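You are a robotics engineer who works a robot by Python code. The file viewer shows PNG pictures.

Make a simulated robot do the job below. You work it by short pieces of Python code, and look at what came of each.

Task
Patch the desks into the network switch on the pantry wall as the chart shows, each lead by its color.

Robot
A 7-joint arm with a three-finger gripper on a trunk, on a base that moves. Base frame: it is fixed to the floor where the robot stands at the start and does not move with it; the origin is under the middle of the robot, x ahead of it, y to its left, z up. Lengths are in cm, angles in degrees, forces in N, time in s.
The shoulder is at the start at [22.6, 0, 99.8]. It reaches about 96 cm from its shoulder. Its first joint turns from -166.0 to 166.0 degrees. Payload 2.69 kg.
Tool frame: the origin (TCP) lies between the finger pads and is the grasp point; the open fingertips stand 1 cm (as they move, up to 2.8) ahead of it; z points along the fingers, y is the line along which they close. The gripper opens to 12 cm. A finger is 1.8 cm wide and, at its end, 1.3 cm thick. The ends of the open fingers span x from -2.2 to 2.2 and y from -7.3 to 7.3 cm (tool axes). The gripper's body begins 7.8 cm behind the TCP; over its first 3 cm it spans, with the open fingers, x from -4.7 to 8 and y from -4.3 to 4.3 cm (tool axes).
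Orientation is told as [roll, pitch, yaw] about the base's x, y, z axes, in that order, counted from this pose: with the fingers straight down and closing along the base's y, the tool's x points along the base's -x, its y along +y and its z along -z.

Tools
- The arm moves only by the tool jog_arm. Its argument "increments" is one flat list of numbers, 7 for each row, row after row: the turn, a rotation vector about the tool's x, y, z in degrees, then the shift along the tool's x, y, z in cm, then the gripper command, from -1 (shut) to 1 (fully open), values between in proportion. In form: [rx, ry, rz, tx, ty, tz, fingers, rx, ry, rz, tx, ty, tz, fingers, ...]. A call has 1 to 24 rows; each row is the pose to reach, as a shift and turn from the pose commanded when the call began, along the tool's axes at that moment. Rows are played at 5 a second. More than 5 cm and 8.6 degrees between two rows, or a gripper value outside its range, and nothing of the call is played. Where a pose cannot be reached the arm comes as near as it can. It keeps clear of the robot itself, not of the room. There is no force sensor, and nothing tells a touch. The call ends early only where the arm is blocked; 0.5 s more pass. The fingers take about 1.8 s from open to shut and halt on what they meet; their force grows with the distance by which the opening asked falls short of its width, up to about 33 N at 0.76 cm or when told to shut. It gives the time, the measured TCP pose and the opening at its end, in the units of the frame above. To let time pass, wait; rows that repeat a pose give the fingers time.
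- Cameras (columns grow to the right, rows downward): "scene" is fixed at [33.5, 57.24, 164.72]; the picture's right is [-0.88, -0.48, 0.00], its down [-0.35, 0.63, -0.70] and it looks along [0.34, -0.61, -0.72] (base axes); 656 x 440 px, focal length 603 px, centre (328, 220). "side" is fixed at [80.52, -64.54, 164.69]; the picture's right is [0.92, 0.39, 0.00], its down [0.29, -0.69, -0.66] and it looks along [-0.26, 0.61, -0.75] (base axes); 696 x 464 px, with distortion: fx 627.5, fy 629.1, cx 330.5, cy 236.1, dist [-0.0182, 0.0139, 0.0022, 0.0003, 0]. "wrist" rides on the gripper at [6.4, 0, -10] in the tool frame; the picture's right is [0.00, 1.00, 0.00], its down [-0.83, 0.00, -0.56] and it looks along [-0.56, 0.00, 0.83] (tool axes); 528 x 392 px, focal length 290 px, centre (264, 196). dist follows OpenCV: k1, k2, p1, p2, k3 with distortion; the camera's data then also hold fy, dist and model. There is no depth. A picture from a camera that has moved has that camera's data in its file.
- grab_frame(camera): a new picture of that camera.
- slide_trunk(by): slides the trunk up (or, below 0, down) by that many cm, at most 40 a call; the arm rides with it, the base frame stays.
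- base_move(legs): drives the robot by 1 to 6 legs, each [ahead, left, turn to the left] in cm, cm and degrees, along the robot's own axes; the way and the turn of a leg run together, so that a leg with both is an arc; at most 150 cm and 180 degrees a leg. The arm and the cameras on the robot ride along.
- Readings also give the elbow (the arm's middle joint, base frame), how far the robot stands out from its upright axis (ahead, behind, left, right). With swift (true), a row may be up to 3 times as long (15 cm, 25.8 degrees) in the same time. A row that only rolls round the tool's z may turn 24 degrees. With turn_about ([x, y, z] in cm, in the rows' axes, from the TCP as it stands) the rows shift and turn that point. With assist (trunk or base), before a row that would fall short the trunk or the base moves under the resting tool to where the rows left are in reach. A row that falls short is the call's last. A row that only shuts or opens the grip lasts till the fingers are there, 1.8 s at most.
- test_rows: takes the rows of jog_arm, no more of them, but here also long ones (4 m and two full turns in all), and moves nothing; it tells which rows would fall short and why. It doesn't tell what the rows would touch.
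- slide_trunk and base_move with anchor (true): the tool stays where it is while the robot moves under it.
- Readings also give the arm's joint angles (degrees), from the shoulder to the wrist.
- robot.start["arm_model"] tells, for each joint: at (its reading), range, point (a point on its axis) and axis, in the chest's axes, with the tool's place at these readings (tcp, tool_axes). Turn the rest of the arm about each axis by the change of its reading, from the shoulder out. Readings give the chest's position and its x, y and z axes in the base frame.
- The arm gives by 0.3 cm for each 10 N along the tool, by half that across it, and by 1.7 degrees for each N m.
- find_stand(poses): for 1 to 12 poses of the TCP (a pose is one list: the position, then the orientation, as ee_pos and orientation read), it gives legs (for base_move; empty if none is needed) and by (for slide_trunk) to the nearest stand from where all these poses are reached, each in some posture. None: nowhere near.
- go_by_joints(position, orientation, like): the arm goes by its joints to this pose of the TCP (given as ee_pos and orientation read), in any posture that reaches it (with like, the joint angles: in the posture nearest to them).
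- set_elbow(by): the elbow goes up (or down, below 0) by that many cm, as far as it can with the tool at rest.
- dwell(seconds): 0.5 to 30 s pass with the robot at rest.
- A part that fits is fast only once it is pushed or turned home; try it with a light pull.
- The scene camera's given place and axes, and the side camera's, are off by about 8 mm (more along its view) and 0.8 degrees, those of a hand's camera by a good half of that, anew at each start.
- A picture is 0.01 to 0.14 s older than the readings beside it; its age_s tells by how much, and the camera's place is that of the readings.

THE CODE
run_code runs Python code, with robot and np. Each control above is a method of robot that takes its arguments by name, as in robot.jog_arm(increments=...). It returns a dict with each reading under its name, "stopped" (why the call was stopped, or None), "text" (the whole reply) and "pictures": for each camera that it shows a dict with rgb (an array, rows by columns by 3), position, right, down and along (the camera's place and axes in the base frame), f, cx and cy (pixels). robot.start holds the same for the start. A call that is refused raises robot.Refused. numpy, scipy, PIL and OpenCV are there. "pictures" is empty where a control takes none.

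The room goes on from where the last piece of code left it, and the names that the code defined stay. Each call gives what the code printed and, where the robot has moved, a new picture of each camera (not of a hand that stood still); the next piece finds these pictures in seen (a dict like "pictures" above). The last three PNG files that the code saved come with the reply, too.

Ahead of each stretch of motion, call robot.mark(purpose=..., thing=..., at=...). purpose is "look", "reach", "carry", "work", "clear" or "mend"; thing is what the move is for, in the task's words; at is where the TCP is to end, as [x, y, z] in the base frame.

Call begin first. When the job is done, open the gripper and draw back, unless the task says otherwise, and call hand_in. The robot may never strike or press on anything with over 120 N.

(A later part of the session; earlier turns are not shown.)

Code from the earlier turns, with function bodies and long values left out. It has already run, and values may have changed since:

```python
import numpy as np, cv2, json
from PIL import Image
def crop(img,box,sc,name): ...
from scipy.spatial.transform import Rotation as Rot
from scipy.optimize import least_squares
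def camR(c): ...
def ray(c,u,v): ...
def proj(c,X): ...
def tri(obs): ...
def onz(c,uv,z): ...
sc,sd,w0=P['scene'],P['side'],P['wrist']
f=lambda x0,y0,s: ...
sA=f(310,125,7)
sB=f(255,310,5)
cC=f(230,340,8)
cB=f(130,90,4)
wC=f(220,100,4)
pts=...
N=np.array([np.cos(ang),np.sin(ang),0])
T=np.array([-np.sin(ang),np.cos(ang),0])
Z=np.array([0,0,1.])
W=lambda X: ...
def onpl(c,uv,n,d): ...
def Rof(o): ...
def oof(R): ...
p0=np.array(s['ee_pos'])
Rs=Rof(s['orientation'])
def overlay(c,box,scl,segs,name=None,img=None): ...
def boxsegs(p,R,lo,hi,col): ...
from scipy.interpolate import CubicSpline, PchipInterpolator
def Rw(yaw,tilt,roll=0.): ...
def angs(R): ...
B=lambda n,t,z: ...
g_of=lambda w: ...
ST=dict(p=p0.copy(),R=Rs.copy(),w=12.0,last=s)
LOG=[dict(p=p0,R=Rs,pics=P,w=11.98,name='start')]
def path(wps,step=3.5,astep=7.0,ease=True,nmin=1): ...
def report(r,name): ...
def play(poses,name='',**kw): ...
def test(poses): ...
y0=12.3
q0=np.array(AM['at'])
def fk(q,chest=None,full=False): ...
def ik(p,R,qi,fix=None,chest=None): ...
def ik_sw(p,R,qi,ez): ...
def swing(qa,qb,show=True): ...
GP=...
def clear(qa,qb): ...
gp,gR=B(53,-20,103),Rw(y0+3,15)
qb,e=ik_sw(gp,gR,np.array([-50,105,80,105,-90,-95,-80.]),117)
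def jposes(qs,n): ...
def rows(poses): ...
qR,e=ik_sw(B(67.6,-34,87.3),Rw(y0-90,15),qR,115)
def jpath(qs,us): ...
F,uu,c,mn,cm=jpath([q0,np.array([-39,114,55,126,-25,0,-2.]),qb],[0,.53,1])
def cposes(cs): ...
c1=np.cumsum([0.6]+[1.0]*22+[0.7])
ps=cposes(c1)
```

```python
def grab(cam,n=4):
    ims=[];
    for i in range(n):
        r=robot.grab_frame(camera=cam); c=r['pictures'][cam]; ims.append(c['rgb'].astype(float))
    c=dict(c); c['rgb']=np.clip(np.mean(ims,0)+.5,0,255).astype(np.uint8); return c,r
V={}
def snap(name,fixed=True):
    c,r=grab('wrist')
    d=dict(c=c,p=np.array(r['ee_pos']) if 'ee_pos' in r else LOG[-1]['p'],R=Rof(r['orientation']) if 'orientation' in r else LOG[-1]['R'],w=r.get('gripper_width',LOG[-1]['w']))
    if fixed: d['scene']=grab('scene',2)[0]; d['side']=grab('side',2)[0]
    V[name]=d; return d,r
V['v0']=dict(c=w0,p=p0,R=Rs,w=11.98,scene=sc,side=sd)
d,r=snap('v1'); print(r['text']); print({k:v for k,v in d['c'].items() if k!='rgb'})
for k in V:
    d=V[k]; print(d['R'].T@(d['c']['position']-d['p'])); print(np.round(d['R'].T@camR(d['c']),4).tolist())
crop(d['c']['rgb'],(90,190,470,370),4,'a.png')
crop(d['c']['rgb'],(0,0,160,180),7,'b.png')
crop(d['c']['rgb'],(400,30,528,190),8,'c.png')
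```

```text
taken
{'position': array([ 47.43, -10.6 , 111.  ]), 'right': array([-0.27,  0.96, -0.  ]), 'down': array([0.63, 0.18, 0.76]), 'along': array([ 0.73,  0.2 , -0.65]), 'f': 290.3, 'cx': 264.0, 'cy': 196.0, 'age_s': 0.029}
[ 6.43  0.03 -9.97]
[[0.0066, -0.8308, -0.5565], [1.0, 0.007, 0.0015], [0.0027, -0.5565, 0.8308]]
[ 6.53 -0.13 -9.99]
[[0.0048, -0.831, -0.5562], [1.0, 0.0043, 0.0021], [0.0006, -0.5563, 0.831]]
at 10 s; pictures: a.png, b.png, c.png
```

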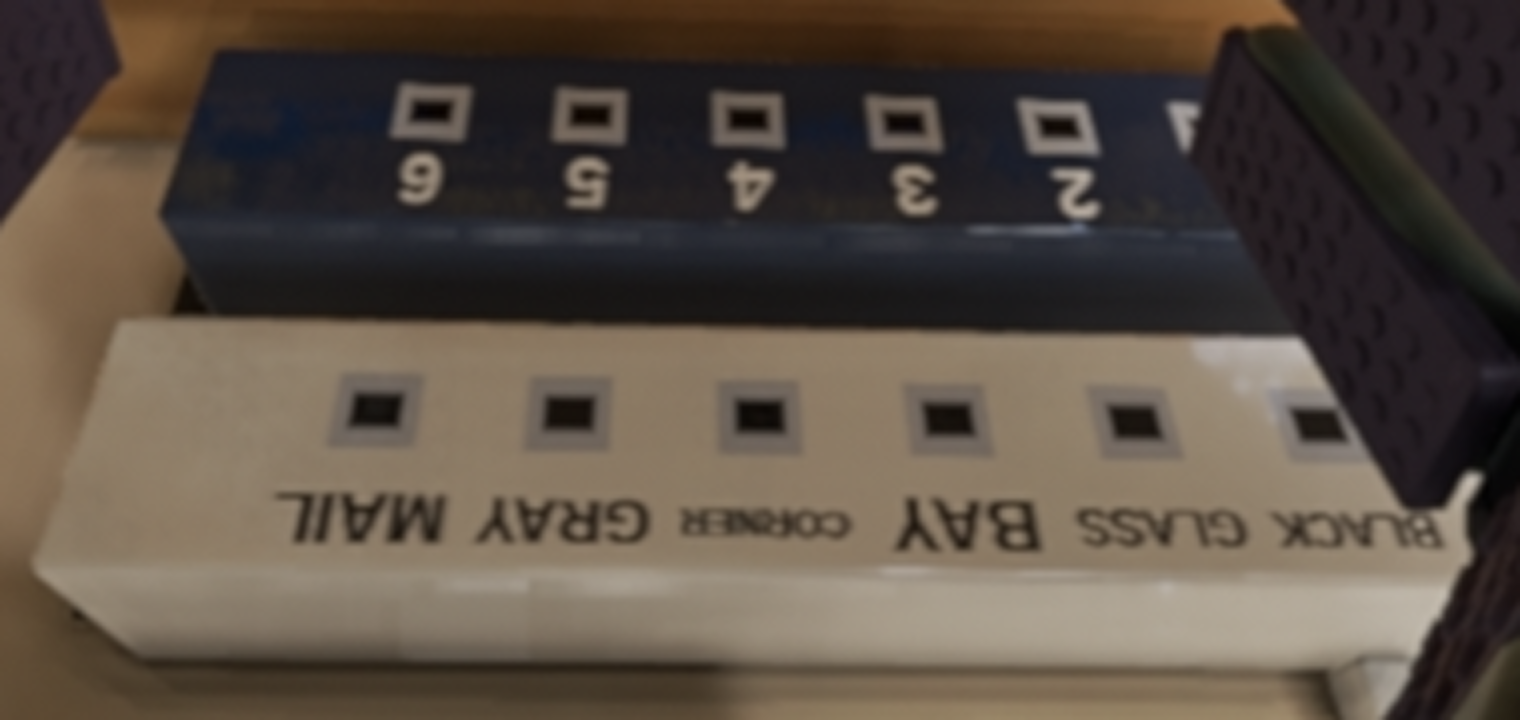

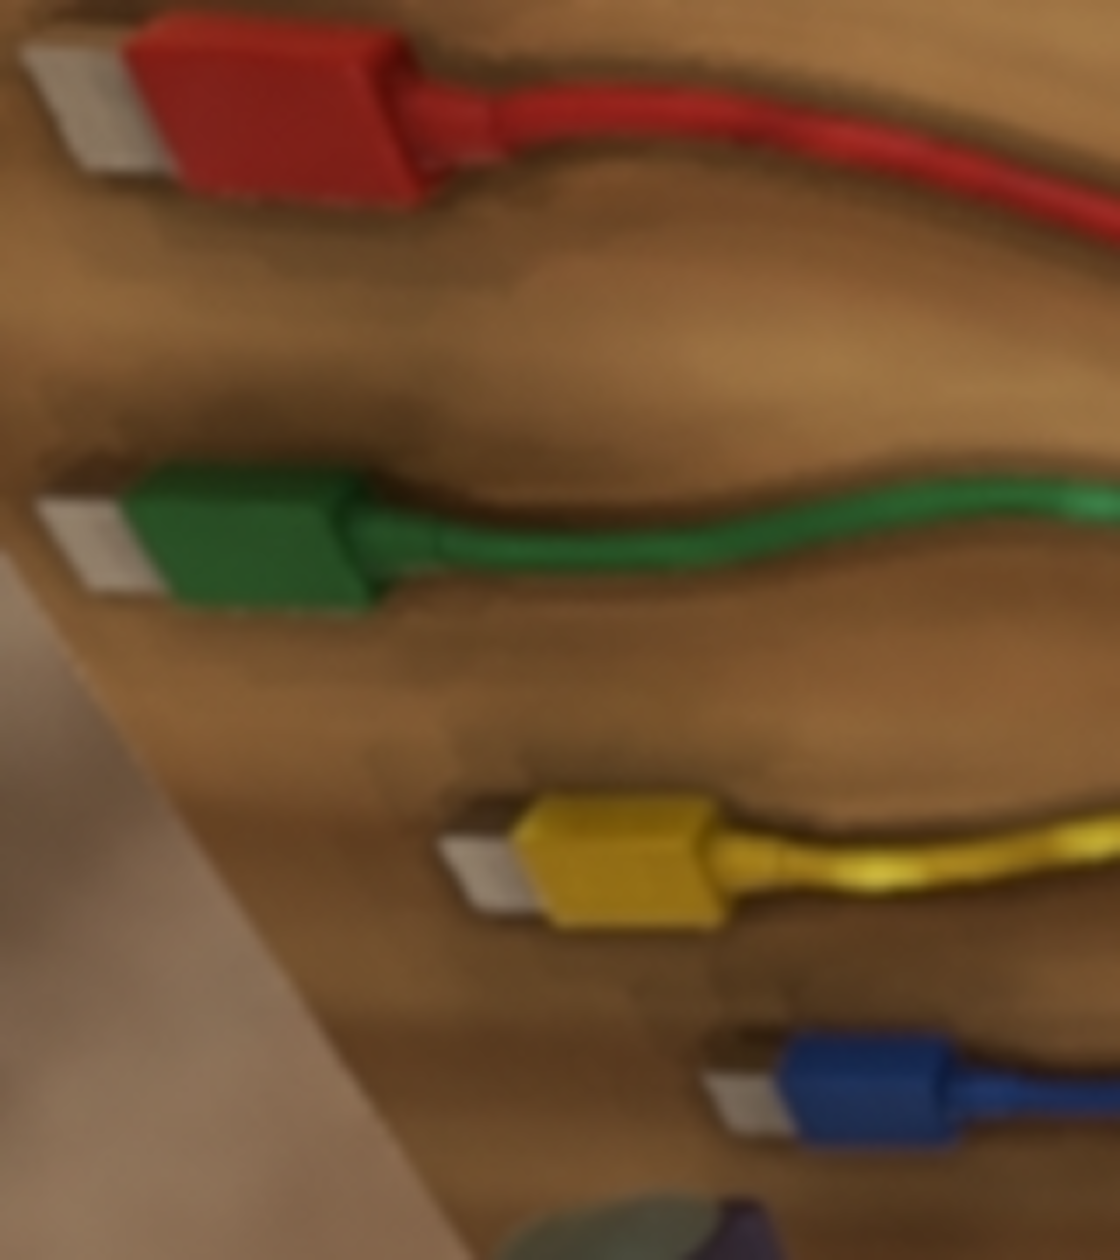

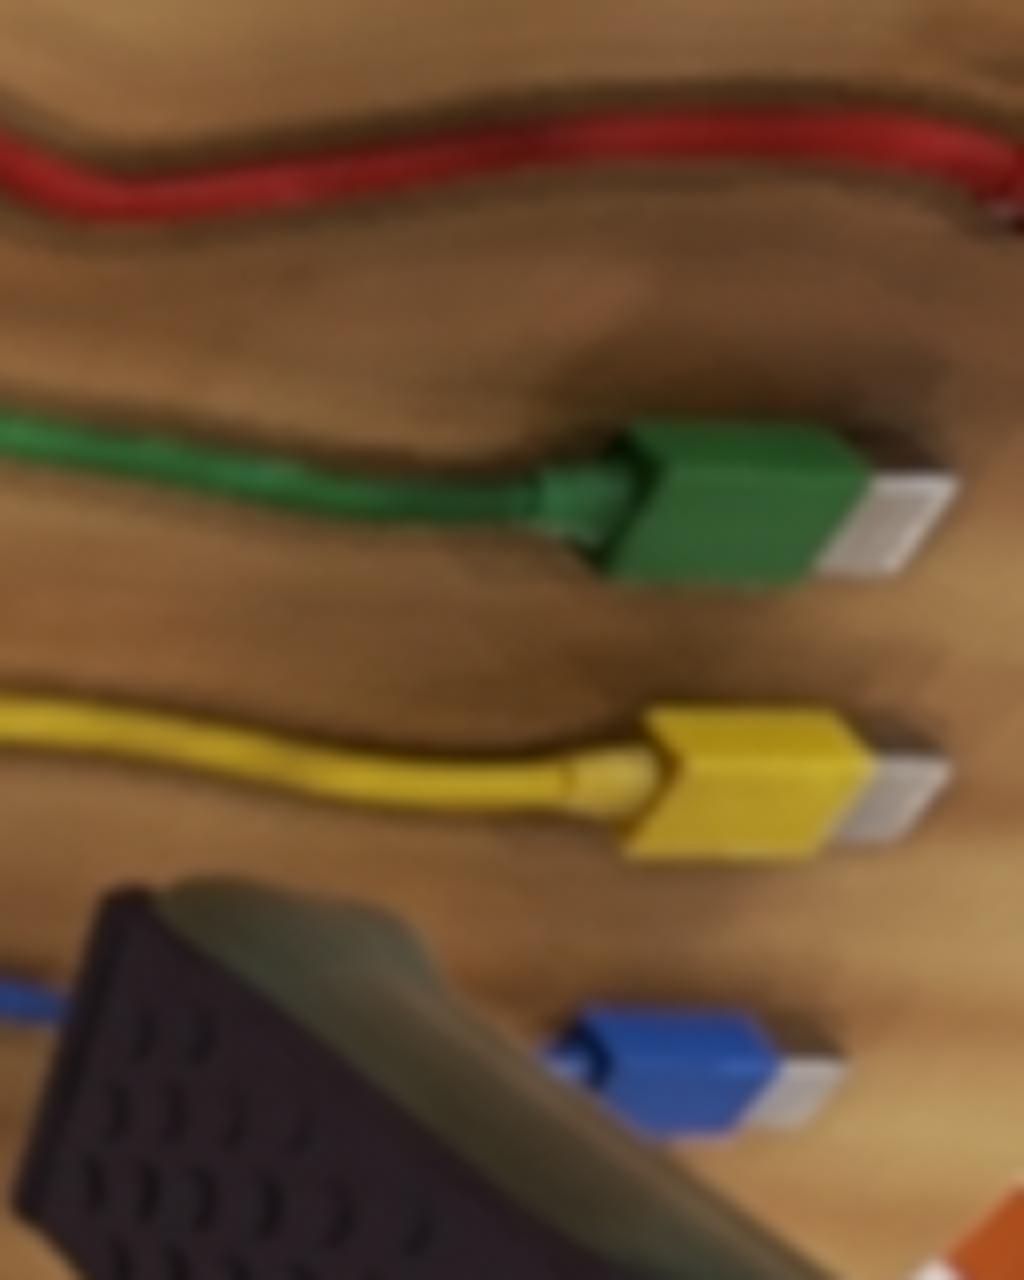

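```python
c0=V['v0']['c']; TC=Rs.T@(c0['position']-p0); RC=Rs.T@camR(c0)
def snap(name,fixed=True,n=4):
    c,r=grab('wrist',n)
    R=camR(c)@RC.T; p=c['position']-R@TC
    d=dict(c=c,p=p,R=R,w=LOG[-1]['w'],cp=ST['p'].copy(),cR=ST['R'].copy())
    if fixed: d['scene']=grab('scene',2)[0]; d['side']=grab('side',2)[0]
    V[name]=d; print(name,'settled',W(p),'err',W(p-ST['p']),'aerr',angs(R)-angs(ST['R'])); return d
d=V['v1']; d['R']=camR(d['c'])@RC.T; d['p']=d['c']['position']-d['R']@TC; print(W(d['p']),angs(d['R']))
ps=path([(B(62,-5,97),(62,15,0),6.5),(B(66.6,6.2,91.5),(y0+90,15,0),3.4)],step=3.5,astep=7.5)
print(len(ps)); test(ps)
robot.mark(purpose="reach",thing="blue lead",at=[float(v) for v in B(66.6,6.5,87)])
play(ps,'hover bL'); d=snap('v2')
crop(d['c']['rgb'],(0,0,528,392),2,'a.png')
crop(d['c']['rgb'],(180,60,350,260),6,'b.png')
```

```text
[ 52.9  -19.99 103.08] [15.5  15.28  0.05]
13
every row is in reach
3 hover bL t 13.2 stopped None | ntz [66.44  6.41 91.49] err [-0.16  0.21 -0.01] ang [102.4  14.7   0. ] aerr [ 0.1 -0.3  0. ] w 3.37
   joints [-77.3, 108.2, 80.8, 110.3, -100.1, -102.6, -135.9] elbow [ 39.7   24.39 111.73] trunk [-57.5, 3.8] []
v2 settled [66.6   6.43 91.53] err [0.   0.23 0.03] aerr [ 0.02 -0.26  0.08]
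at 13 s; pictures: scene, wrist, side, a.png, b.png
```

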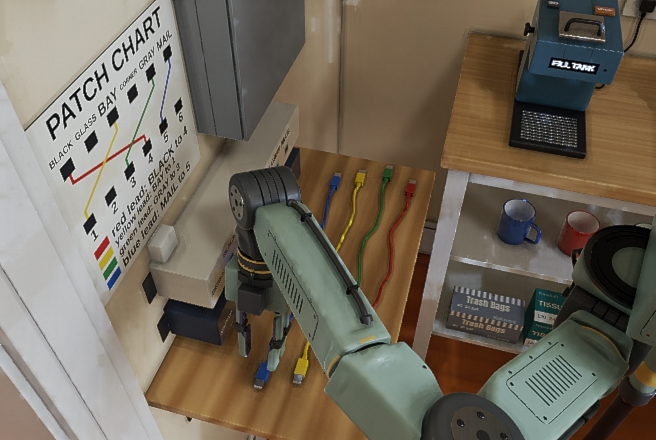

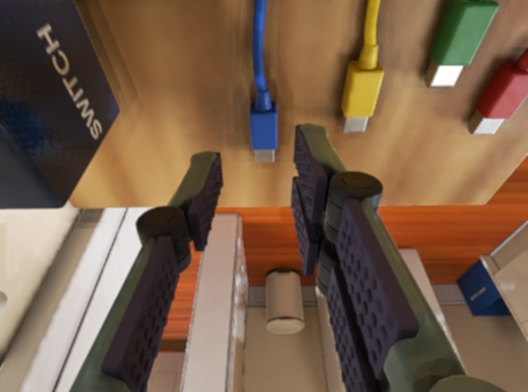

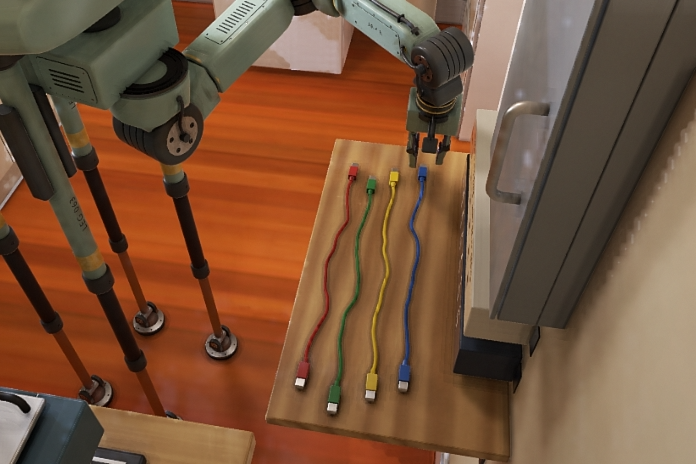

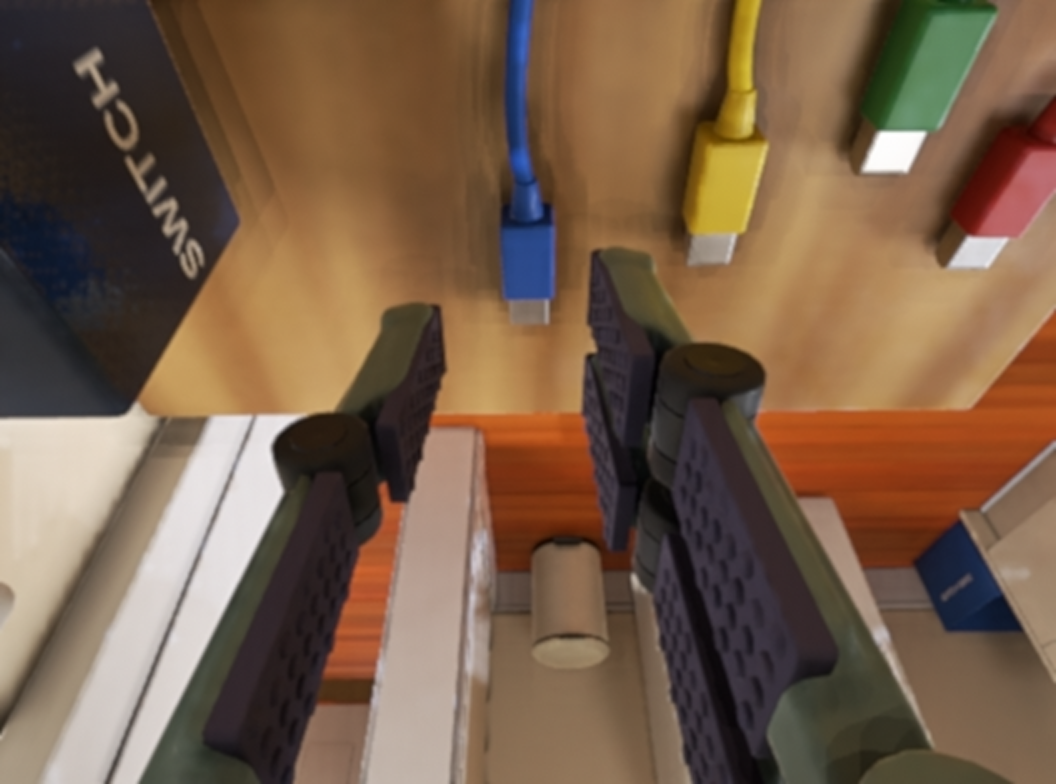

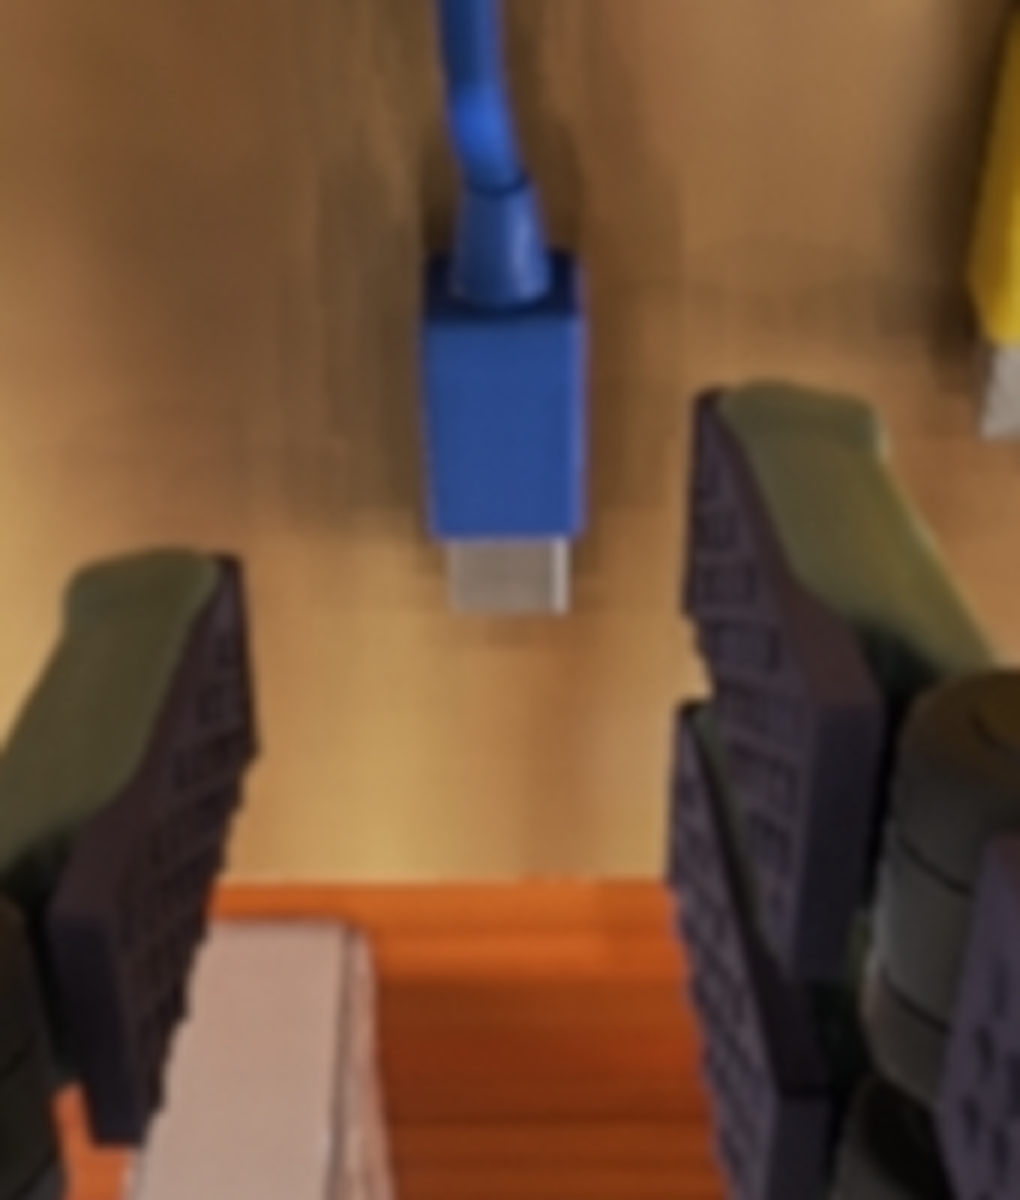

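```python
def gam(im,g=0.6): return (255*(im/255.)**g).astype(np.uint8)
im=V['v1']['c']['rgb']; im0=V['v0']['c']['rgb']
A=cv2.resize(gam(im0)[160:300,10:130],None,fx=7,fy=7,interpolation=cv2.INTER_CUBIC)
Bm=cv2.resize(gam(im0)[130:320,380:520],None,fx=7,fy=7,interpolation=cv2.INTER_CUBIC)
Image.fromarray(A).save('a.png');Image.fromarray(Bm).save('b.png')
crop(V['v2']['c']['rgb'],(330,0,528,145),7,'c.png')
```

```text
at 13 s; pictures: a.png, b.png, c.png
```

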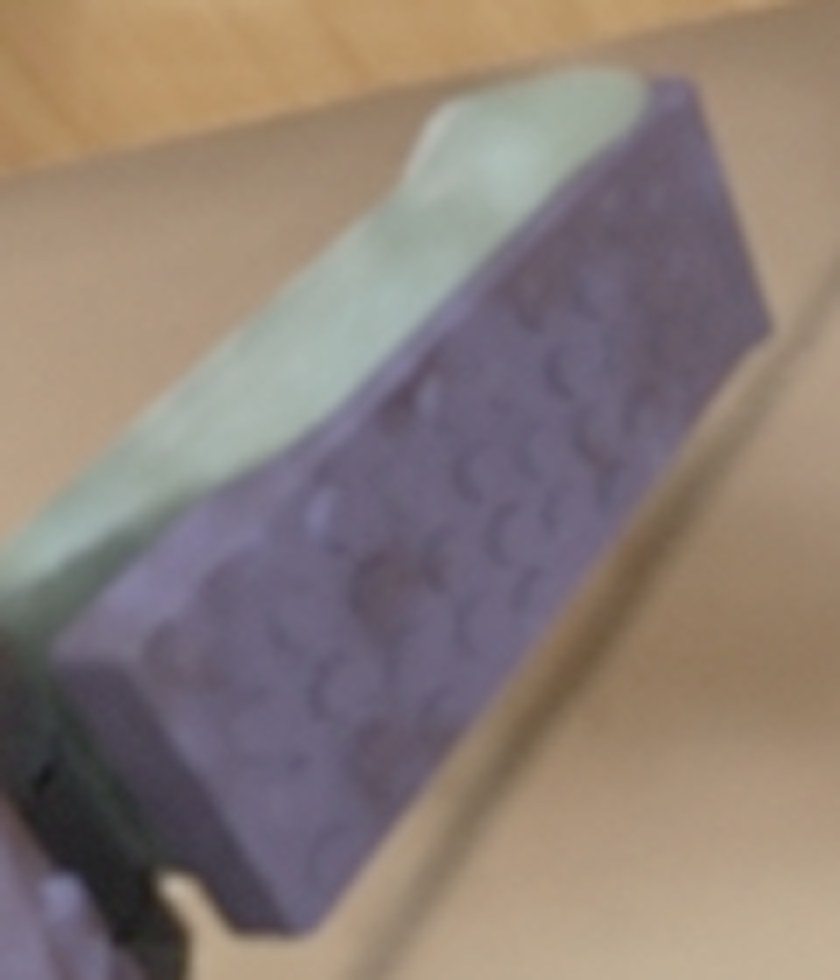

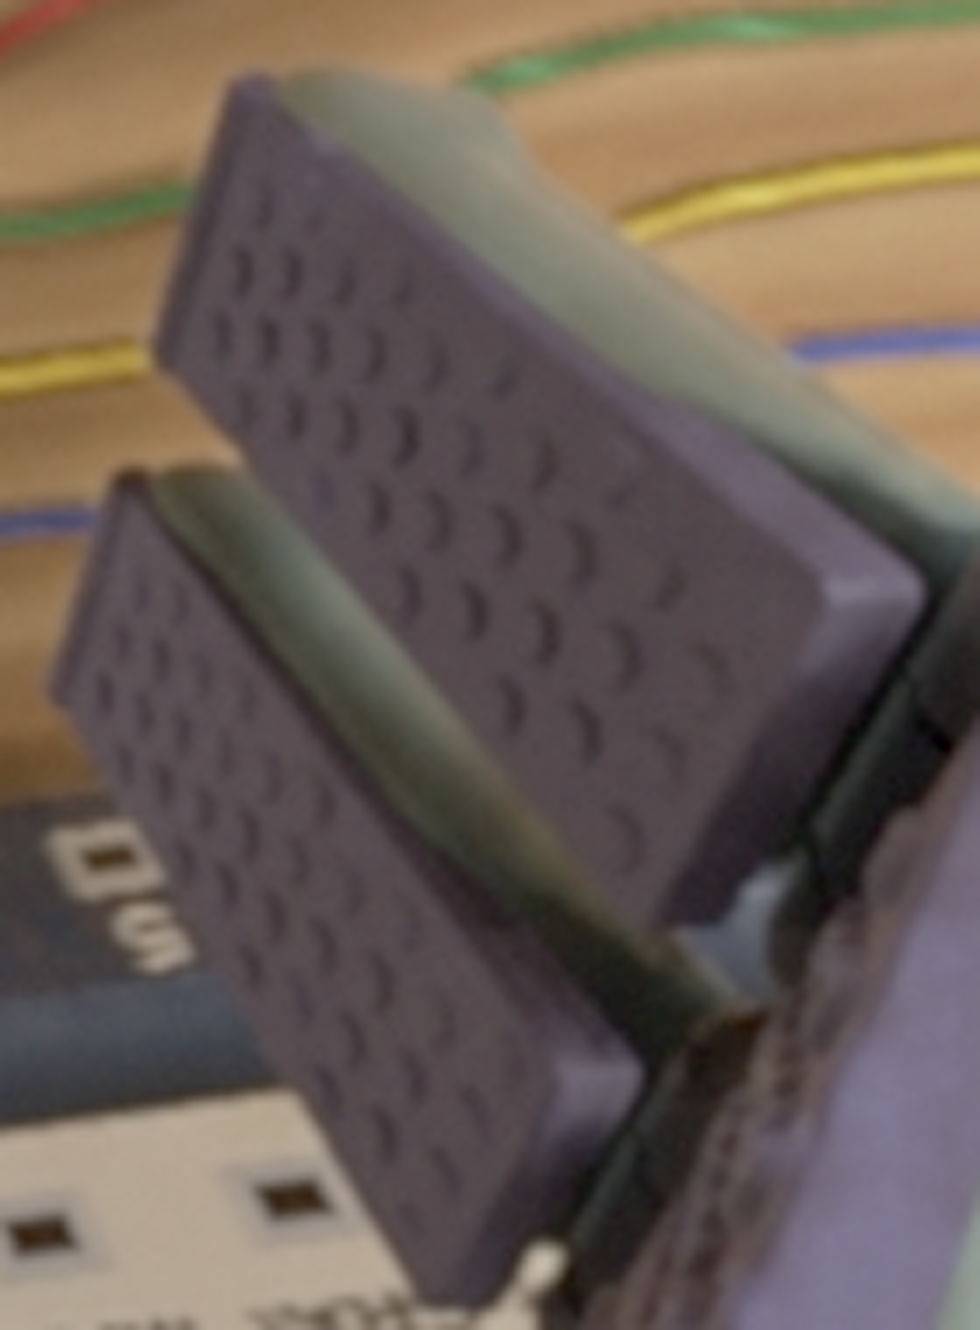

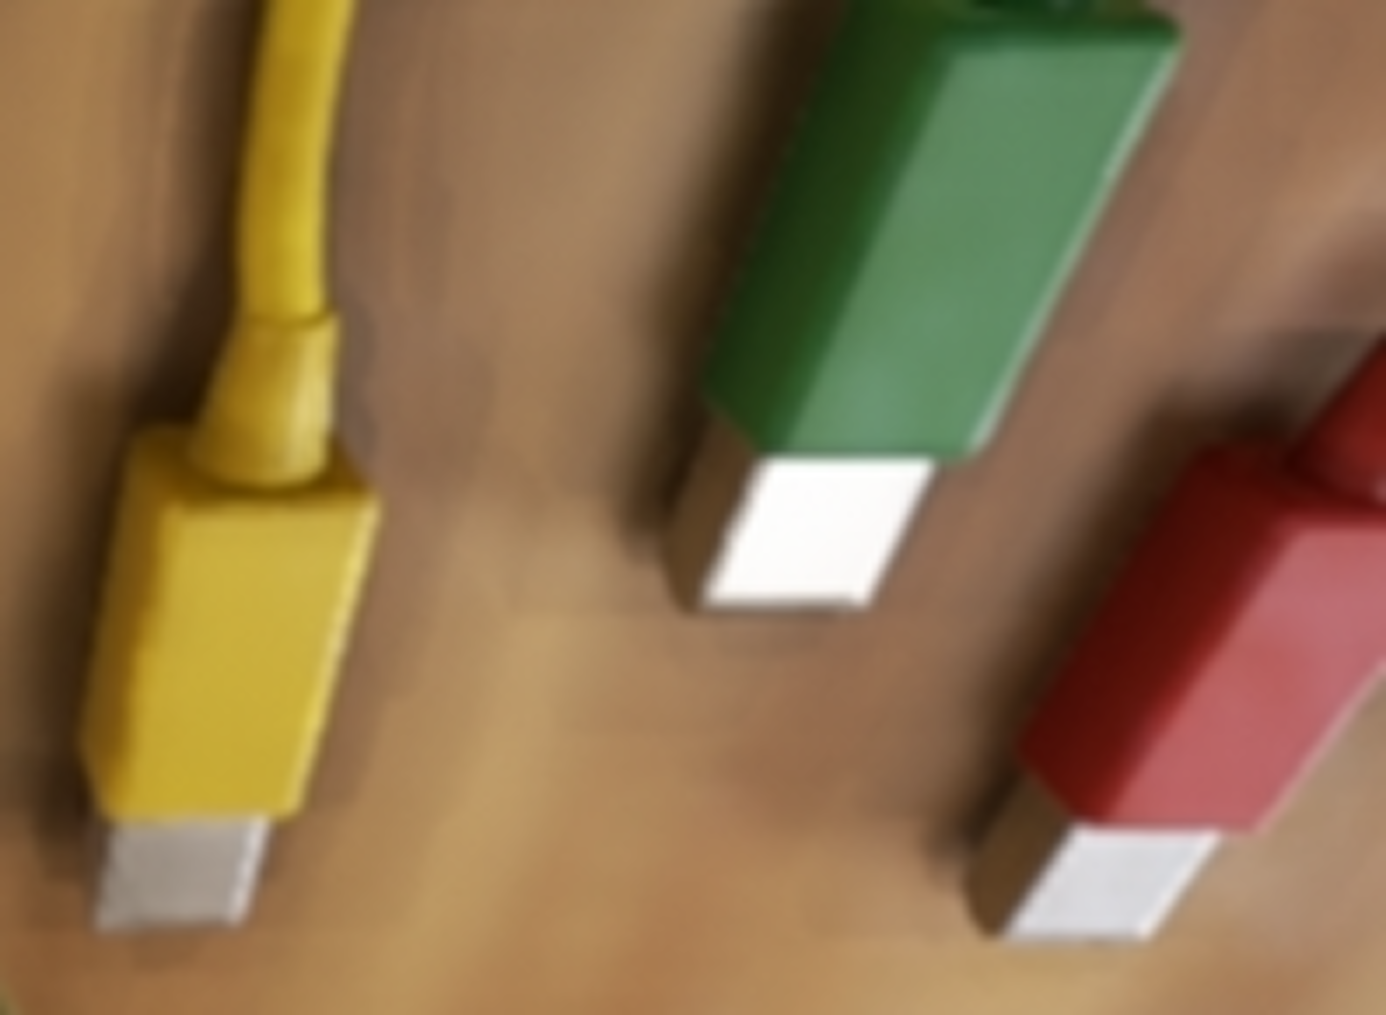

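```python
OBS=[]  # (view, cam, fun(params)->world point or ('tool',fun), uv, sigma)
def plugpt(Q,k,code):
    x,y,yaw=Q['pl_'+k]; L,w,h,l,wt,ht=Q['dim']
    a=np.array([np.cos(np.radians(yaw)),np.sin(np.radians(yaw)),0]);b=np.cross(Z,a);o=np.array([x,y,Q['zs'][0]+h/2])
    if code=='C': return o-a*L/2+Z*h/2
    sb=1 if code[2]=='+' else -1; sc_=1 if code[0]=='t' else -1
    if code[1]=='p': return o+a*l+b*sb*wt/2+Z*sc_*ht/2
    return o+a*(0 if code[1]=='f' else -L)+b*sb*w/2+Z*sc_*h/2
def wallpt(Q,dn,t,z):
    ya=np.radians(Q['wall'][0]); return np.array([np.cos(ya),np.sin(ya),0])*(Q['wall'][1]+dn)+np.array([-np.sin(ya),np.cos(ya),0])*t+Z*z
def sock(Q,row,col):
    return wallpt(Q,0 if row==0 else Q['dpan'][0],Q['wall'][2]-(col-1)*Q['wall'][3]+(0 if row==0 else Q['dpan'][1]),Q['wall'][4+row])
def addplug(view,k,fn,d,sg=0.4,cam='c'):
    for code,XY in d.items(): OBS.append((view,cam,(lambda Q,k=k,code=code:plugpt(Q,k,code)),fn(*XY),sg,k+code))
g1=f(180,60,6);g2=f(330,0,7);g3=f(0,0,7);g4=f(400,30,8);g5=f(90,190,4)
addplug('v2','bL',g1,{'tr-':(424,320),'tr+':(584,317),'tf-':(431,539),'tf+':(583,537),'br-':(429,254),'br+':(579,251),'tp-':(452,612),'tp+':(571,610)})
addplug('v2','yL',g2,{'tr-':(170,500),'tr+':(381,494),'tf-':(108,819),'tf+':(300,814),'br-':(133,426),'bf-':(80,752),'tp-':(97,932),'tp+':(245,925)})
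addplug('v2','gL',g2,{'tr-':(945,42),'tr+':(1185,35),'tf-':(772,457),'tf+':(978,457),'bf-':(702,398),'tp-':(700,605),'tp+':(867,605)},.6)
addplug('v2','rL',g2,{'tr-':(1295,513),'tf-':(1085,826),'tf+':(1262,831),'bf-':(1015,760),'br-':(1210,442),'tp-':(998,937),'tp+':(1148,940)},.6)
addplug('v1','rR',g3,{'tf-':(122,42),'tr-':(358,62),'tr+':(412,210),'tf+':(185,193),'tp-':(20,47),'tp+':(85,172),'bf-':(170,12),'br-':(400,32)},.6)
addplug('v1','gR',g3,{'tf-':(122,497),'tr-':(333,500),'tr+':(368,612),'tf+':(175,607),'tp-':(36,497),'tp+':(92,590),'bf-':(168,463),'br-':(365,465)},.6)
addplug('v1','yR',g3,{'tf-':(511,836),'tr+':(720,928),'tf+':(552,925),'tp-':(438,837),'tp+':(480,912),'bf-':(545,795),'br-':(720,797)},.6)
addplug('v1','bR',g3,{'tf-':(775,1075),'tr+':(950,1148),'tf+':(805,1145),'tp-':(703,1074),'tp+':(738,1135),'bf-':(800,1035),'br-':(952,1037)},.6)
addplug('v1','gL',g4,{'tr+':(665,472),'tf+':(872,474),'tf-':(808,583),'tr-':(598,582),'br+':(622,422),'bf+':(822,423),'tp+':(962,476),'tp-':(895,573)},.6)
addplug('v1','yL',g4,{'tr+':(683,762),'tf+':(877,762),'tf-':(815,857),'tr-':(620,857),'br+':(642,707),'bf+':(828,708),'tp+':(953,760),'tp-':(898,840)},.6)
addplug('v1','bL',g4,{'tf+':(783,1062),'tf-':(732,1137),'br+':(578,1007),'bf+':(745,1008),'tp+':(848,1062),'tp-':(805,1125)},.6)
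for k,XY in dict(rR=(253,208),gR=(204,341),yR=(293,427),bR=(361,497)).items(): addplug('v0',k,wC,{'C':XY},.8)
for k,XY in dict(rL=(970,324),gL=(812,136),yL=(566,210),bL=(262,248)).items(): addplug('v0',k,cC,{'C':XY},.6,'scene')
for k,XY in dict(yR=(920,349),bR=(822,361)).items(): addplug('v0',k,cB,{'C':XY},.8,'scene')
for k,XY in dict(rL=(305,318),gL=(430,413),yL=(590,358),bL=(790,323)).items(): addplug('v0',k,sA,{'C':XY},.6,'side')
for k,XY in dict(rR=(240,300),gR=(397,420),yR=(584,358),bR=(748,315)).items(): addplug('v0',k,sB,{'C':XY},.6,'side')
def addsock(view,fn,d,sg=.3,cam='c'):
    for (row,col),XY in d.items(): OBS.append((view,cam,(lambda Q,row=row,col=col:sock(Q,row,col)),fn(*XY),sg,'s%d%d'%(row,col)))
addsock('v1',g5,{(0,6):(431,111),(0,5):(590,115),(0,4):(748,119),(0,3):(904,123),(0,2):(1059,127),(1,6):(376,410),(1,5):(569,413),(1,4):(760,416),(1,3):(948,419),(1,2):(1135,422),(1,1):(1320,425)})
addsock('v0',wC,{(0,6):(582,630),(0,5):(702,611),(1,6):(662,826),(1,5):(806,805)})
addsock('v0',cB,{(1,6):(626,240),(1,5):(588,312),(1,4):(547,390),(1,3):(503,478),(1,2):(457,570),(1,1):(407,672),(0,6):(637,405),(0,5):(600,482),(0,4):(562,562),(0,3):(522,648),(0,2):(480,740),(0,1):(433,835)},.7,'scene')
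# box corners: Q['box']=tl,tr,sw bottom,sw top,pan bottom,pan top ; shelf: dn, tl, tr
ident=lambda X,Y:(X,Y); h2=f(0,0,2)
def addw(view,cam,fn,XY,fun,sg,nm): OBS.append((view,cam,fun,fn(*XY),sg,nm))
bx=lambda i,j:(lambda Q:wallpt(Q,0 if j<4 else Q['dpan'][0],Q['box'][i],Q['box'][j]))
for a_ in [('v1','c',g5,(218,48),bx(1,2)),('v1','c',g5,(160,215),bx(1,3)),('v1','c',g5,(120,320),bx(1,4)),('v1','c',g5,(33,570),bx(1,5)),('v0','c',wC,(405,622),bx(1,2)),('v0','c',wC,(442,800),bx(1,4)),('v0','c',wC,(482,958),bx(1,5)),('v2','c',h2,(240,222),bx(0,2)),('v0','side',sB,(993,312),bx(1,2)),('v0','side',sB,(1025,197),bx(1,3)),('v0','side',sB,(1045,128),bx(1,4)),('v0','scene',cB,(365,1020),bx(0,2)),('v0','scene',cB,(333,872),bx(0,4)),('v0','scene',cB,(305,765),bx(0,5)),('v0','scene',cB,(674,66),bx(1,5))]: addw(*a_,.8,'box')
sh=lambda i:(lambda Q:wallpt(Q,Q['shelf'][0],Q['shelf'][i],Q['zs'][0]))
for a_ in [('v2','c',h2,(970,408),sh(1)),('v0','side',sA,(183,98),sh(1)),('v0','side',sB,(55,535),sh(2)),('v0','c',wC,(42,125),sh(2))]: addw(*a_,1.5,'shelf')
# pads in the tool frame: Q['pad']=half width, side finger centre, z tip open, z tip at 3.4, pad length
def padpt(Q,fing,near,tip,w):
    hw,xc,z0,z1,Lp=Q['pad']; zt=z0 if w>10 else z1
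    return np.array([{'T':0,'R':xc,'F':-xc}[fing]+(hw if near else -hw),(-1 if fing=='T' else 1)*(w/2+Q['gap'][0]),zt-(0 if tip else Lp)])
gA=f(10,160,7);gB=f(380,130,7)
PADS=[('T',1,1,11.98,gA(692,75)),('T',0,1,11.98,gA(776,330)),('T',1,0,11.98,gA(128,662)),('T',0,0,11.98,gA(303,940)),('R',1,1,11.98,gB(232,75)),('R',0,1,11.98,gB(150,360)),('R',1,0,11.98,gB(828,588)),('F',1,1,11.98,gB(115,474)),('F',0,1,11.98,gB(47,695)),('F',1,0,11.98,gB(560,1070)),('F',0,0,11.98,gB(425,1306)),
('T',1,1,3.37,g1(240,557)),('T',0,1,3.37,g1(260,755)),('T',1,0,3.37,g1(115,925)),('T',0,0,3.37,g1(140,1140)),('R',1,1,3.37,g1(697,392)),('R',0,1,3.37,g1(683,612)),('R',1,0,3.37,g1(815,712)),('F',1,1,3.37,g1(678,705)),('F',0,1,3.37,g1(668,875))]
Q0=dict(he=np.zeros(6),scene=np.zeros(6),side=np.zeros(6),wall=np.array([12.3,74.8,-1.7,5.05,88.5,98.3]),dpan=np.zeros(2),zs=np.array([84.3]),dim=np.array([2.6,1.5,1.3,1.3,1.17,.9]),box=np.array([6,-34.5,86,92.5,96,102.]),shelf=np.array([-25.5,15,-44.5]),pad=np.array([.85,1.3,1.,2.75,4.2]),gap=np.zeros(1),k1=np.zeros(1))
for k,nm in dict(rL='redL',gL='grnL',yL='yelL',bL='bluL',rR='redR',gR='grnR',yR='yelR',bR='bluR').items():
    X=tri(pts[nm])[0]+(1.3*T if k[1]=='L' else -1.3*T); Q0['pl_'+k]=np.array([X[0],X[1],y0+(90 if k[1]=='L' else -90)])
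for v in V: Q0['d_'+v]=np.zeros(6)
def mount(Q): return TC+Q['he'][:3], Rot.from_rotvec(Q['he'][3:],degrees=True).as_matrix()@RC
def mkcam(c,pos,R):
    c=dict(c);c['position']=pos;c['right'],c['down'],c['along']=R.T;return c
def vpose(Q,v):
    dd=Q.get('d_'+v,np.zeros(6)); return V[v]['p']+dd[:3],Rot.from_rotvec(dd[3:],degrees=True).as_matrix()@V[v]['R']
def getcam(Q,v,cam='c'):
    if cam=='c':
        p,R=vpose(Q,v);t,Rc=mount(Q);return mkcam(V[v]['c'],p+R@t,R@Rc)
    c=V[v][cam];return mkcam(c,c['position']+Q[cam][:3],Rot.from_rotvec(Q[cam][3:],degrees=True).as_matrix()@camR(c))
def solve(Qi,verbose=True):
    keys=list(Qi);sz=np.cumsum([0]+[len(Qi[k]) for k in keys])
    un=lambda x:{k:x[sz[i]:sz[i+1]] for i,k in enumerate(keys)}
    def res(x):
        Q=un(x);cams={};r=[]
        for v,cam,fun,uv,sg,nm in OBS:
            if (v,cam) not in cams:
                c=getcam(Q,v,cam); cams[v,cam]=(c,np.array([c['right'],c['down'],c['along']]).T)
            c,Rc=cams[v,cam]
            if 'dist' in c: r.append((proj(c,fun(Q))[0]-uv)/sg)
            else:
                q=(fun(Q)-c['position'])@Rc; r.append((q[:2]/q[2]*c['f']+[c['cx'],c['cy']]-uv)/sg)
        t,Rc=mount(Q)
        for a in PADS:
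            q=(padpt(Q,*a[:4])-t)@Rc; r.append((q[:2]/q[2]*290.3+[264,196]-a[4])/1.0)
        r+=[Q['he']/[.3,.3,.3,.35,.35,.35],Q['scene']/[.8,.8,.8,.6,.6,.6],Q['side']/[.8,.8,.8,.6,.6,.6],Q['dpan']/.1,Q['gap']/.08,Q['k1'],(Q['pad'][1:4]-[1.3,1.0,2.78])/[.06,.1,.1]]
        for k in keys:
            if k.startswith('d_'): r.append(Q[k]/[.08,.08,.08,.12,.12,.12])
        return np.concatenate(r)
    o=least_squares(res,np.concatenate([Qi[k] for k in keys]),loss='soft_l1',f_scale=1.5,x_scale='jac',max_nfev=30)
    Q=un(o.x);sdv=un(np.sqrt(np.diag(np.linalg.inv(o.jac.T@o.jac))))
    if verbose:
        for k in keys: print(k,Q[k],'+-',sdv[k])
        rr=o.fun[:2*len(OBS)].reshape(-1,2);print('rms',np.sqrt((rr**2).mean()),'pads',np.sqrt((o.fun[2*len(OBS):2*len(OBS)+2*len(PADS)]**2).mean()))
        for ob,e in zip(OBS,rr):
            if np.abs(e).max()>2.5: print('  out',ob[0],ob[1],ob[5],e*ob[4])
    return Q
Q=solve(Q0)
```

```text
he [ 0.02  0.22  0.44 -0.45  0.86  0.32] +- [0.04 0.03 0.09 0.11 0.15 0.13]
scene [-0.1  -0.8   0.08  0.53  0.43 -0.32] +- [0.41 0.33 0.37 0.21 0.26 0.19]
side [-0.31 -0.24  0.34  0.13 -0.02 -0.3 ] +- [0.47 0.29 0.43 0.2  0.3  0.17]
wall [12.73 73.54 -2.22  5.01 88.21 97.98] +- [0.17 0.1  0.19 0.02 0.14 0.12]
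dpan [-0.03 -0.05] +- [0.05 0.02]
zs [84.03] +- [0.14]
dim [2.5  1.44 1.14 1.16 1.24 0.76] +- [0.02 0.01 0.02 0.02 0.02 0.05]
box [  5.13 -34.57  85.96  92.18  95.57 101.91] +- [0.22 0.22 0.16 0.16 0.14 0.13]
shelf [-24.9   14.85 -44.53] +- [0.15 0.24 0.28]
pad [0.87 1.28 0.97 2.76 4.73] +- [0.01 0.02 0.07 0.07 0.04]
gap [0.08] +- [0.03]
k1 [-0.] +- [1.]
pl_rL [ 50.73  17.85 100.74] +- [0.08 0.1  0.55]
pl_gL [ 55.07  15.84 104.09] +- [0.07 0.09 0.42]
pl_yL [ 58.26  19.37 105.16] +- [0.07 0.1  0.33]
pl_bL [ 62.78  22.68 103.77] +- [0.07 0.11 0.34]
pl_rR [ 59.73 -26.21 -78.17] +- [0.11 0.1  0.55]
pl_gR [ 65.31 -27.87 -77.03] +- [0.12 0.1  0.73]
pl_yR [ 69.48 -24.11 -76.26] +- [0.13 0.1  1.03]
pl_bR [ 73.26 -20.98 -76.25] +- [0.13 0.1  1.17]
d_v0 [ 0.04  0.    0.05 -0.02 -0.06  0.02] +- [0.08 0.07 0.08 0.1  0.11 0.1 ]
d_v1 [-0.02  0.05  0.02  0.02 -0.03 -0.12] +- [0.06 0.06 0.06 0.09 0.11 0.11]
d_v2 [-0.01 -0.04 -0.1  -0.   -0.02  0.08] +- [0.07 0.08 0.08 0.11 0.11 0.12]
rms 0.7598896115066465 pads 1.283944443884585
  out v2 c bLtf- [1.12 0.07]
  out v2 c yLbr- [0.35 1.03]
  out v2 c yLbf- [ 0.43 -1.28]
  out v1 c gRtr- [-1.7   0.89]
  out v0 c shelf [-0.79  3.79]
at 13 s; pictures: none, as the robot has not moved
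```

```python
def totool(c,uv,p,R,ax,val):
    o,d=ray(c,*uv);o=R.T@(o-p);d=R.T@d;return o+d*(val-o[ax])/d[ax]
cs=getcam(Q,'v0','side');p,R=vpose(Q,'v0');g=f(60,60,4)
for XY in [(612,312),(562,497),(628,430),(545,345)]: print(totool(cs,g(*XY),p,R,0,-4.7))
sg=boxsegs(p,R,(-4.7,-1.7,-12.5),(-2.5,1.7,-8.8),(0,255,255))+boxsegs(p,R,(-2.5,-4.3,-13.5),(2.5,4.3,-7.8),(255,255,0))
overlay(cs,(100,110,240,220),7,sg,'a.png',gam(cs['rgb']))
cs=getcam(Q,'v1','side');p,R=vpose(Q,'v1')
sg=boxsegs(p,R,(-4.7,-1.7,-12.5),(-2.5,1.7,-8.8),(0,255,255))+boxsegs(p,R,(-2.5,-4.3,-13.5),(2.5,4.3,-7.8),(255,255,0))
overlay(cs,(220,10,370,250),5,sg,'b.png',gam(cs['rgb']))
cs=getcam(Q,'v2','scene');p,R=vpose(Q,'v2')
sg=boxsegs(p,R,(-4.7,-1.7,-12.5),(-2.5,1.7,-8.8),(0,255,255))
overlay(cs,(200,230,330,400),7,sg,'c.png',gam(cs['rgb']))
```

```text
[ -4.7    0.89 -12.87]
[-4.7  -2.29 -9.79]
[-4.7   0.69 -9.37]
[ -4.7   -1.76 -13.98]
at 13 s; pictures: a.png, b.png, c.png
```

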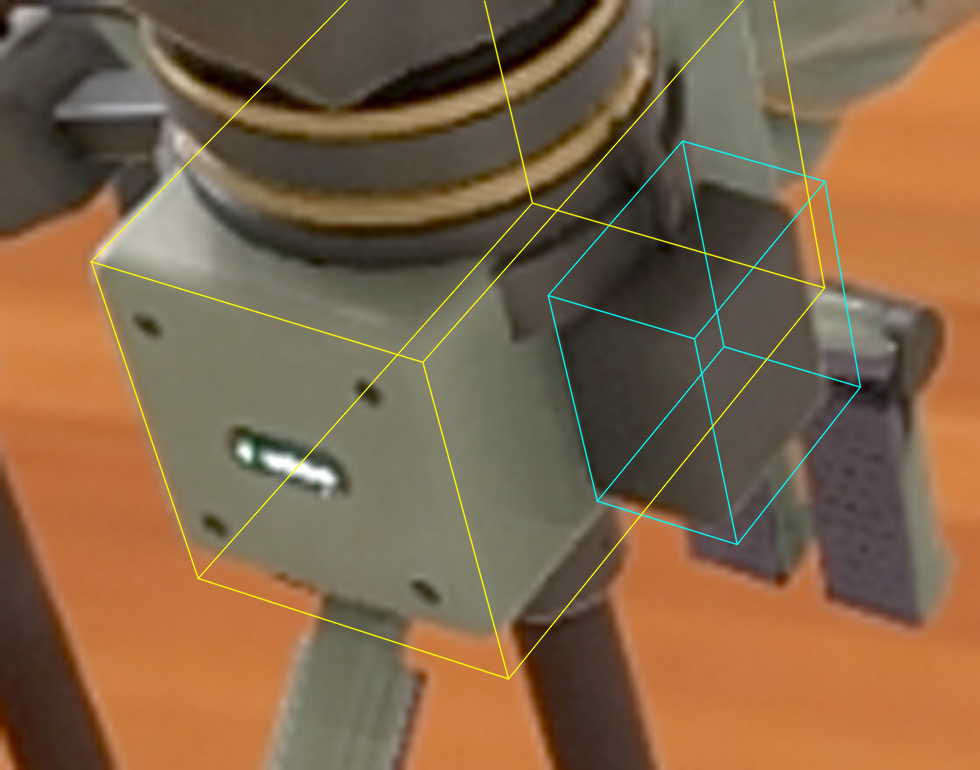

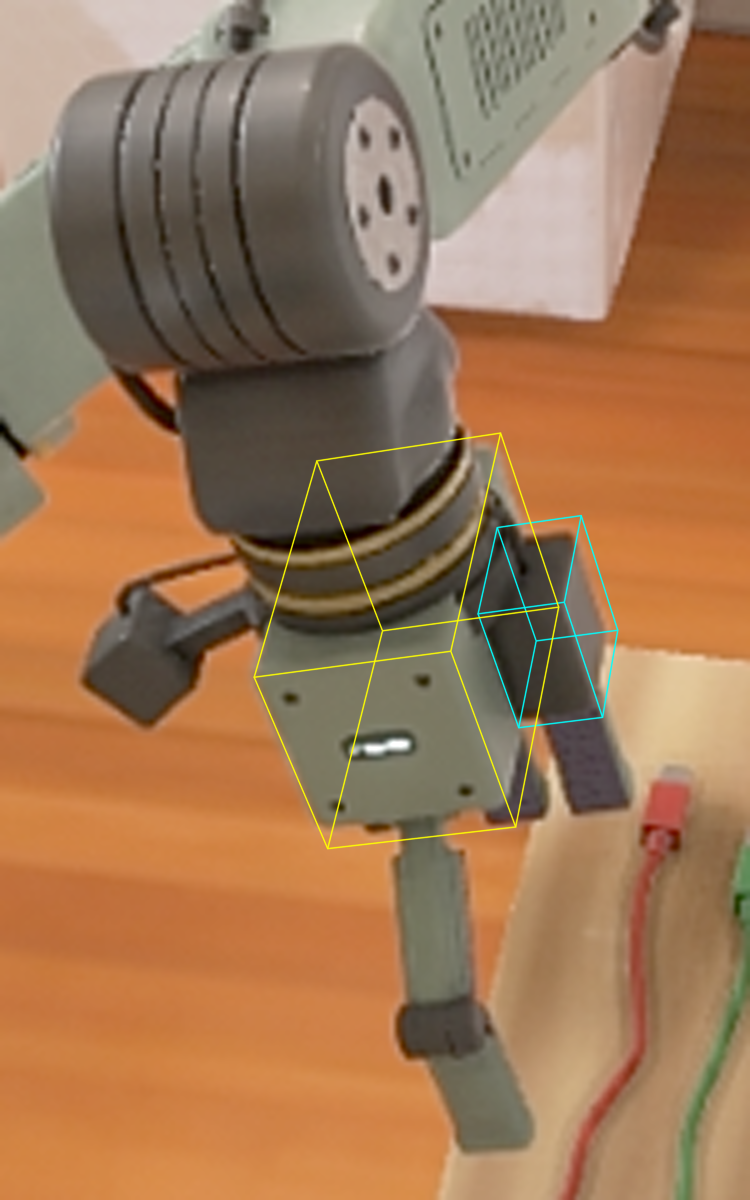

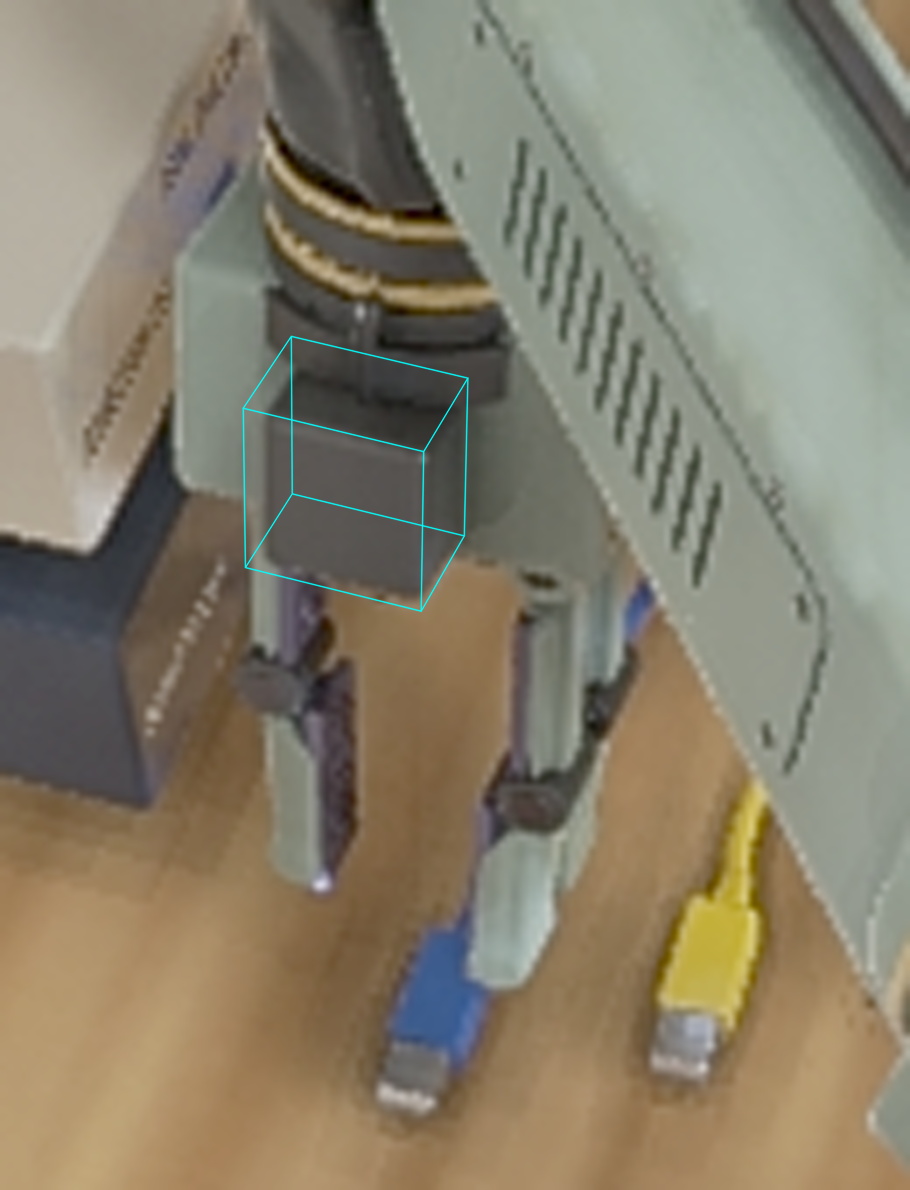

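```python
TILT=13.5; AF=2.2; ZT=2.74
def grasp_pose(x,y,yaw,h0=0.06,af=AF,tilt=TILT,zs=None):
    zs=Q['zs'][0] if zs is None else zs
    a=np.array([np.cos(np.radians(yaw)),np.sin(np.radians(yaw)),0]);R=Rw(yaw,tilt)
    Pt=np.array([x,y,zs+h0+2.15*np.sin(np.radians(tilt))])-a*af
    return Pt-R[:,2]*ZT,R
def tocmd(p,R,v,pose=None):
    """command that brings the true pose to p,R, given the offset seen in view v"""
    pv,Rv=vpose(Q,v) if pose is None else pose
    return p+(V[v]['cp']-pv), V[v]['cR']@Rv.T@R if False else (R@Rv.T@V[v]['cR'])
p,R=grasp_pose(*Q['pl_bL']); pc,Rc_=tocmd(p,R,'v2'); print(W(p),angs(R),W(pc),angs(Rc_))
ps=path([(pc+Z*1.2,angs(Rc_),2.8),(pc,angs(Rc_),2.5)],step=1.5)
ps+= [(pc,Rc_,0.0)]
print(len(ps))
robot.mark(purpose="reach",thing="blue lead",at=[float(v) for v in pc])
play(ps,'grip bL'); d=snap('v3')
crop(d['c']['rgb'],(190,110,340,290),7,'b.png')
crop(d['scene']['rgb'],(220,320,320,410),9,'a.png')
```

```text
[66.25  5.95 87.26] [103.77  13.5    0.  ] [66.27  5.76 87.32] [103.66  13.77  -0.06]
5
4 grip bL t 15.3 stopped None | ntz [66.1   5.78 87.29] err [-0.17  0.02 -0.03] ang [103.97  13.6    0.29] aerr [ 0.31 -0.17  0.36] w 1.54
   joints [-77.2, 105.4, 84.6, 113.0, -97.6, -99.4, -139.5] elbow [ 39.7   25.29 109.86] trunk [-57.5, 3.8] []
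v3 settled [66.29  5.74 87.34] err [ 0.03 -0.02  0.02] aerr [ 0.01 -0.21  0.41]
at 15 s; pictures: scene, wrist, side, b.png, a.png
```

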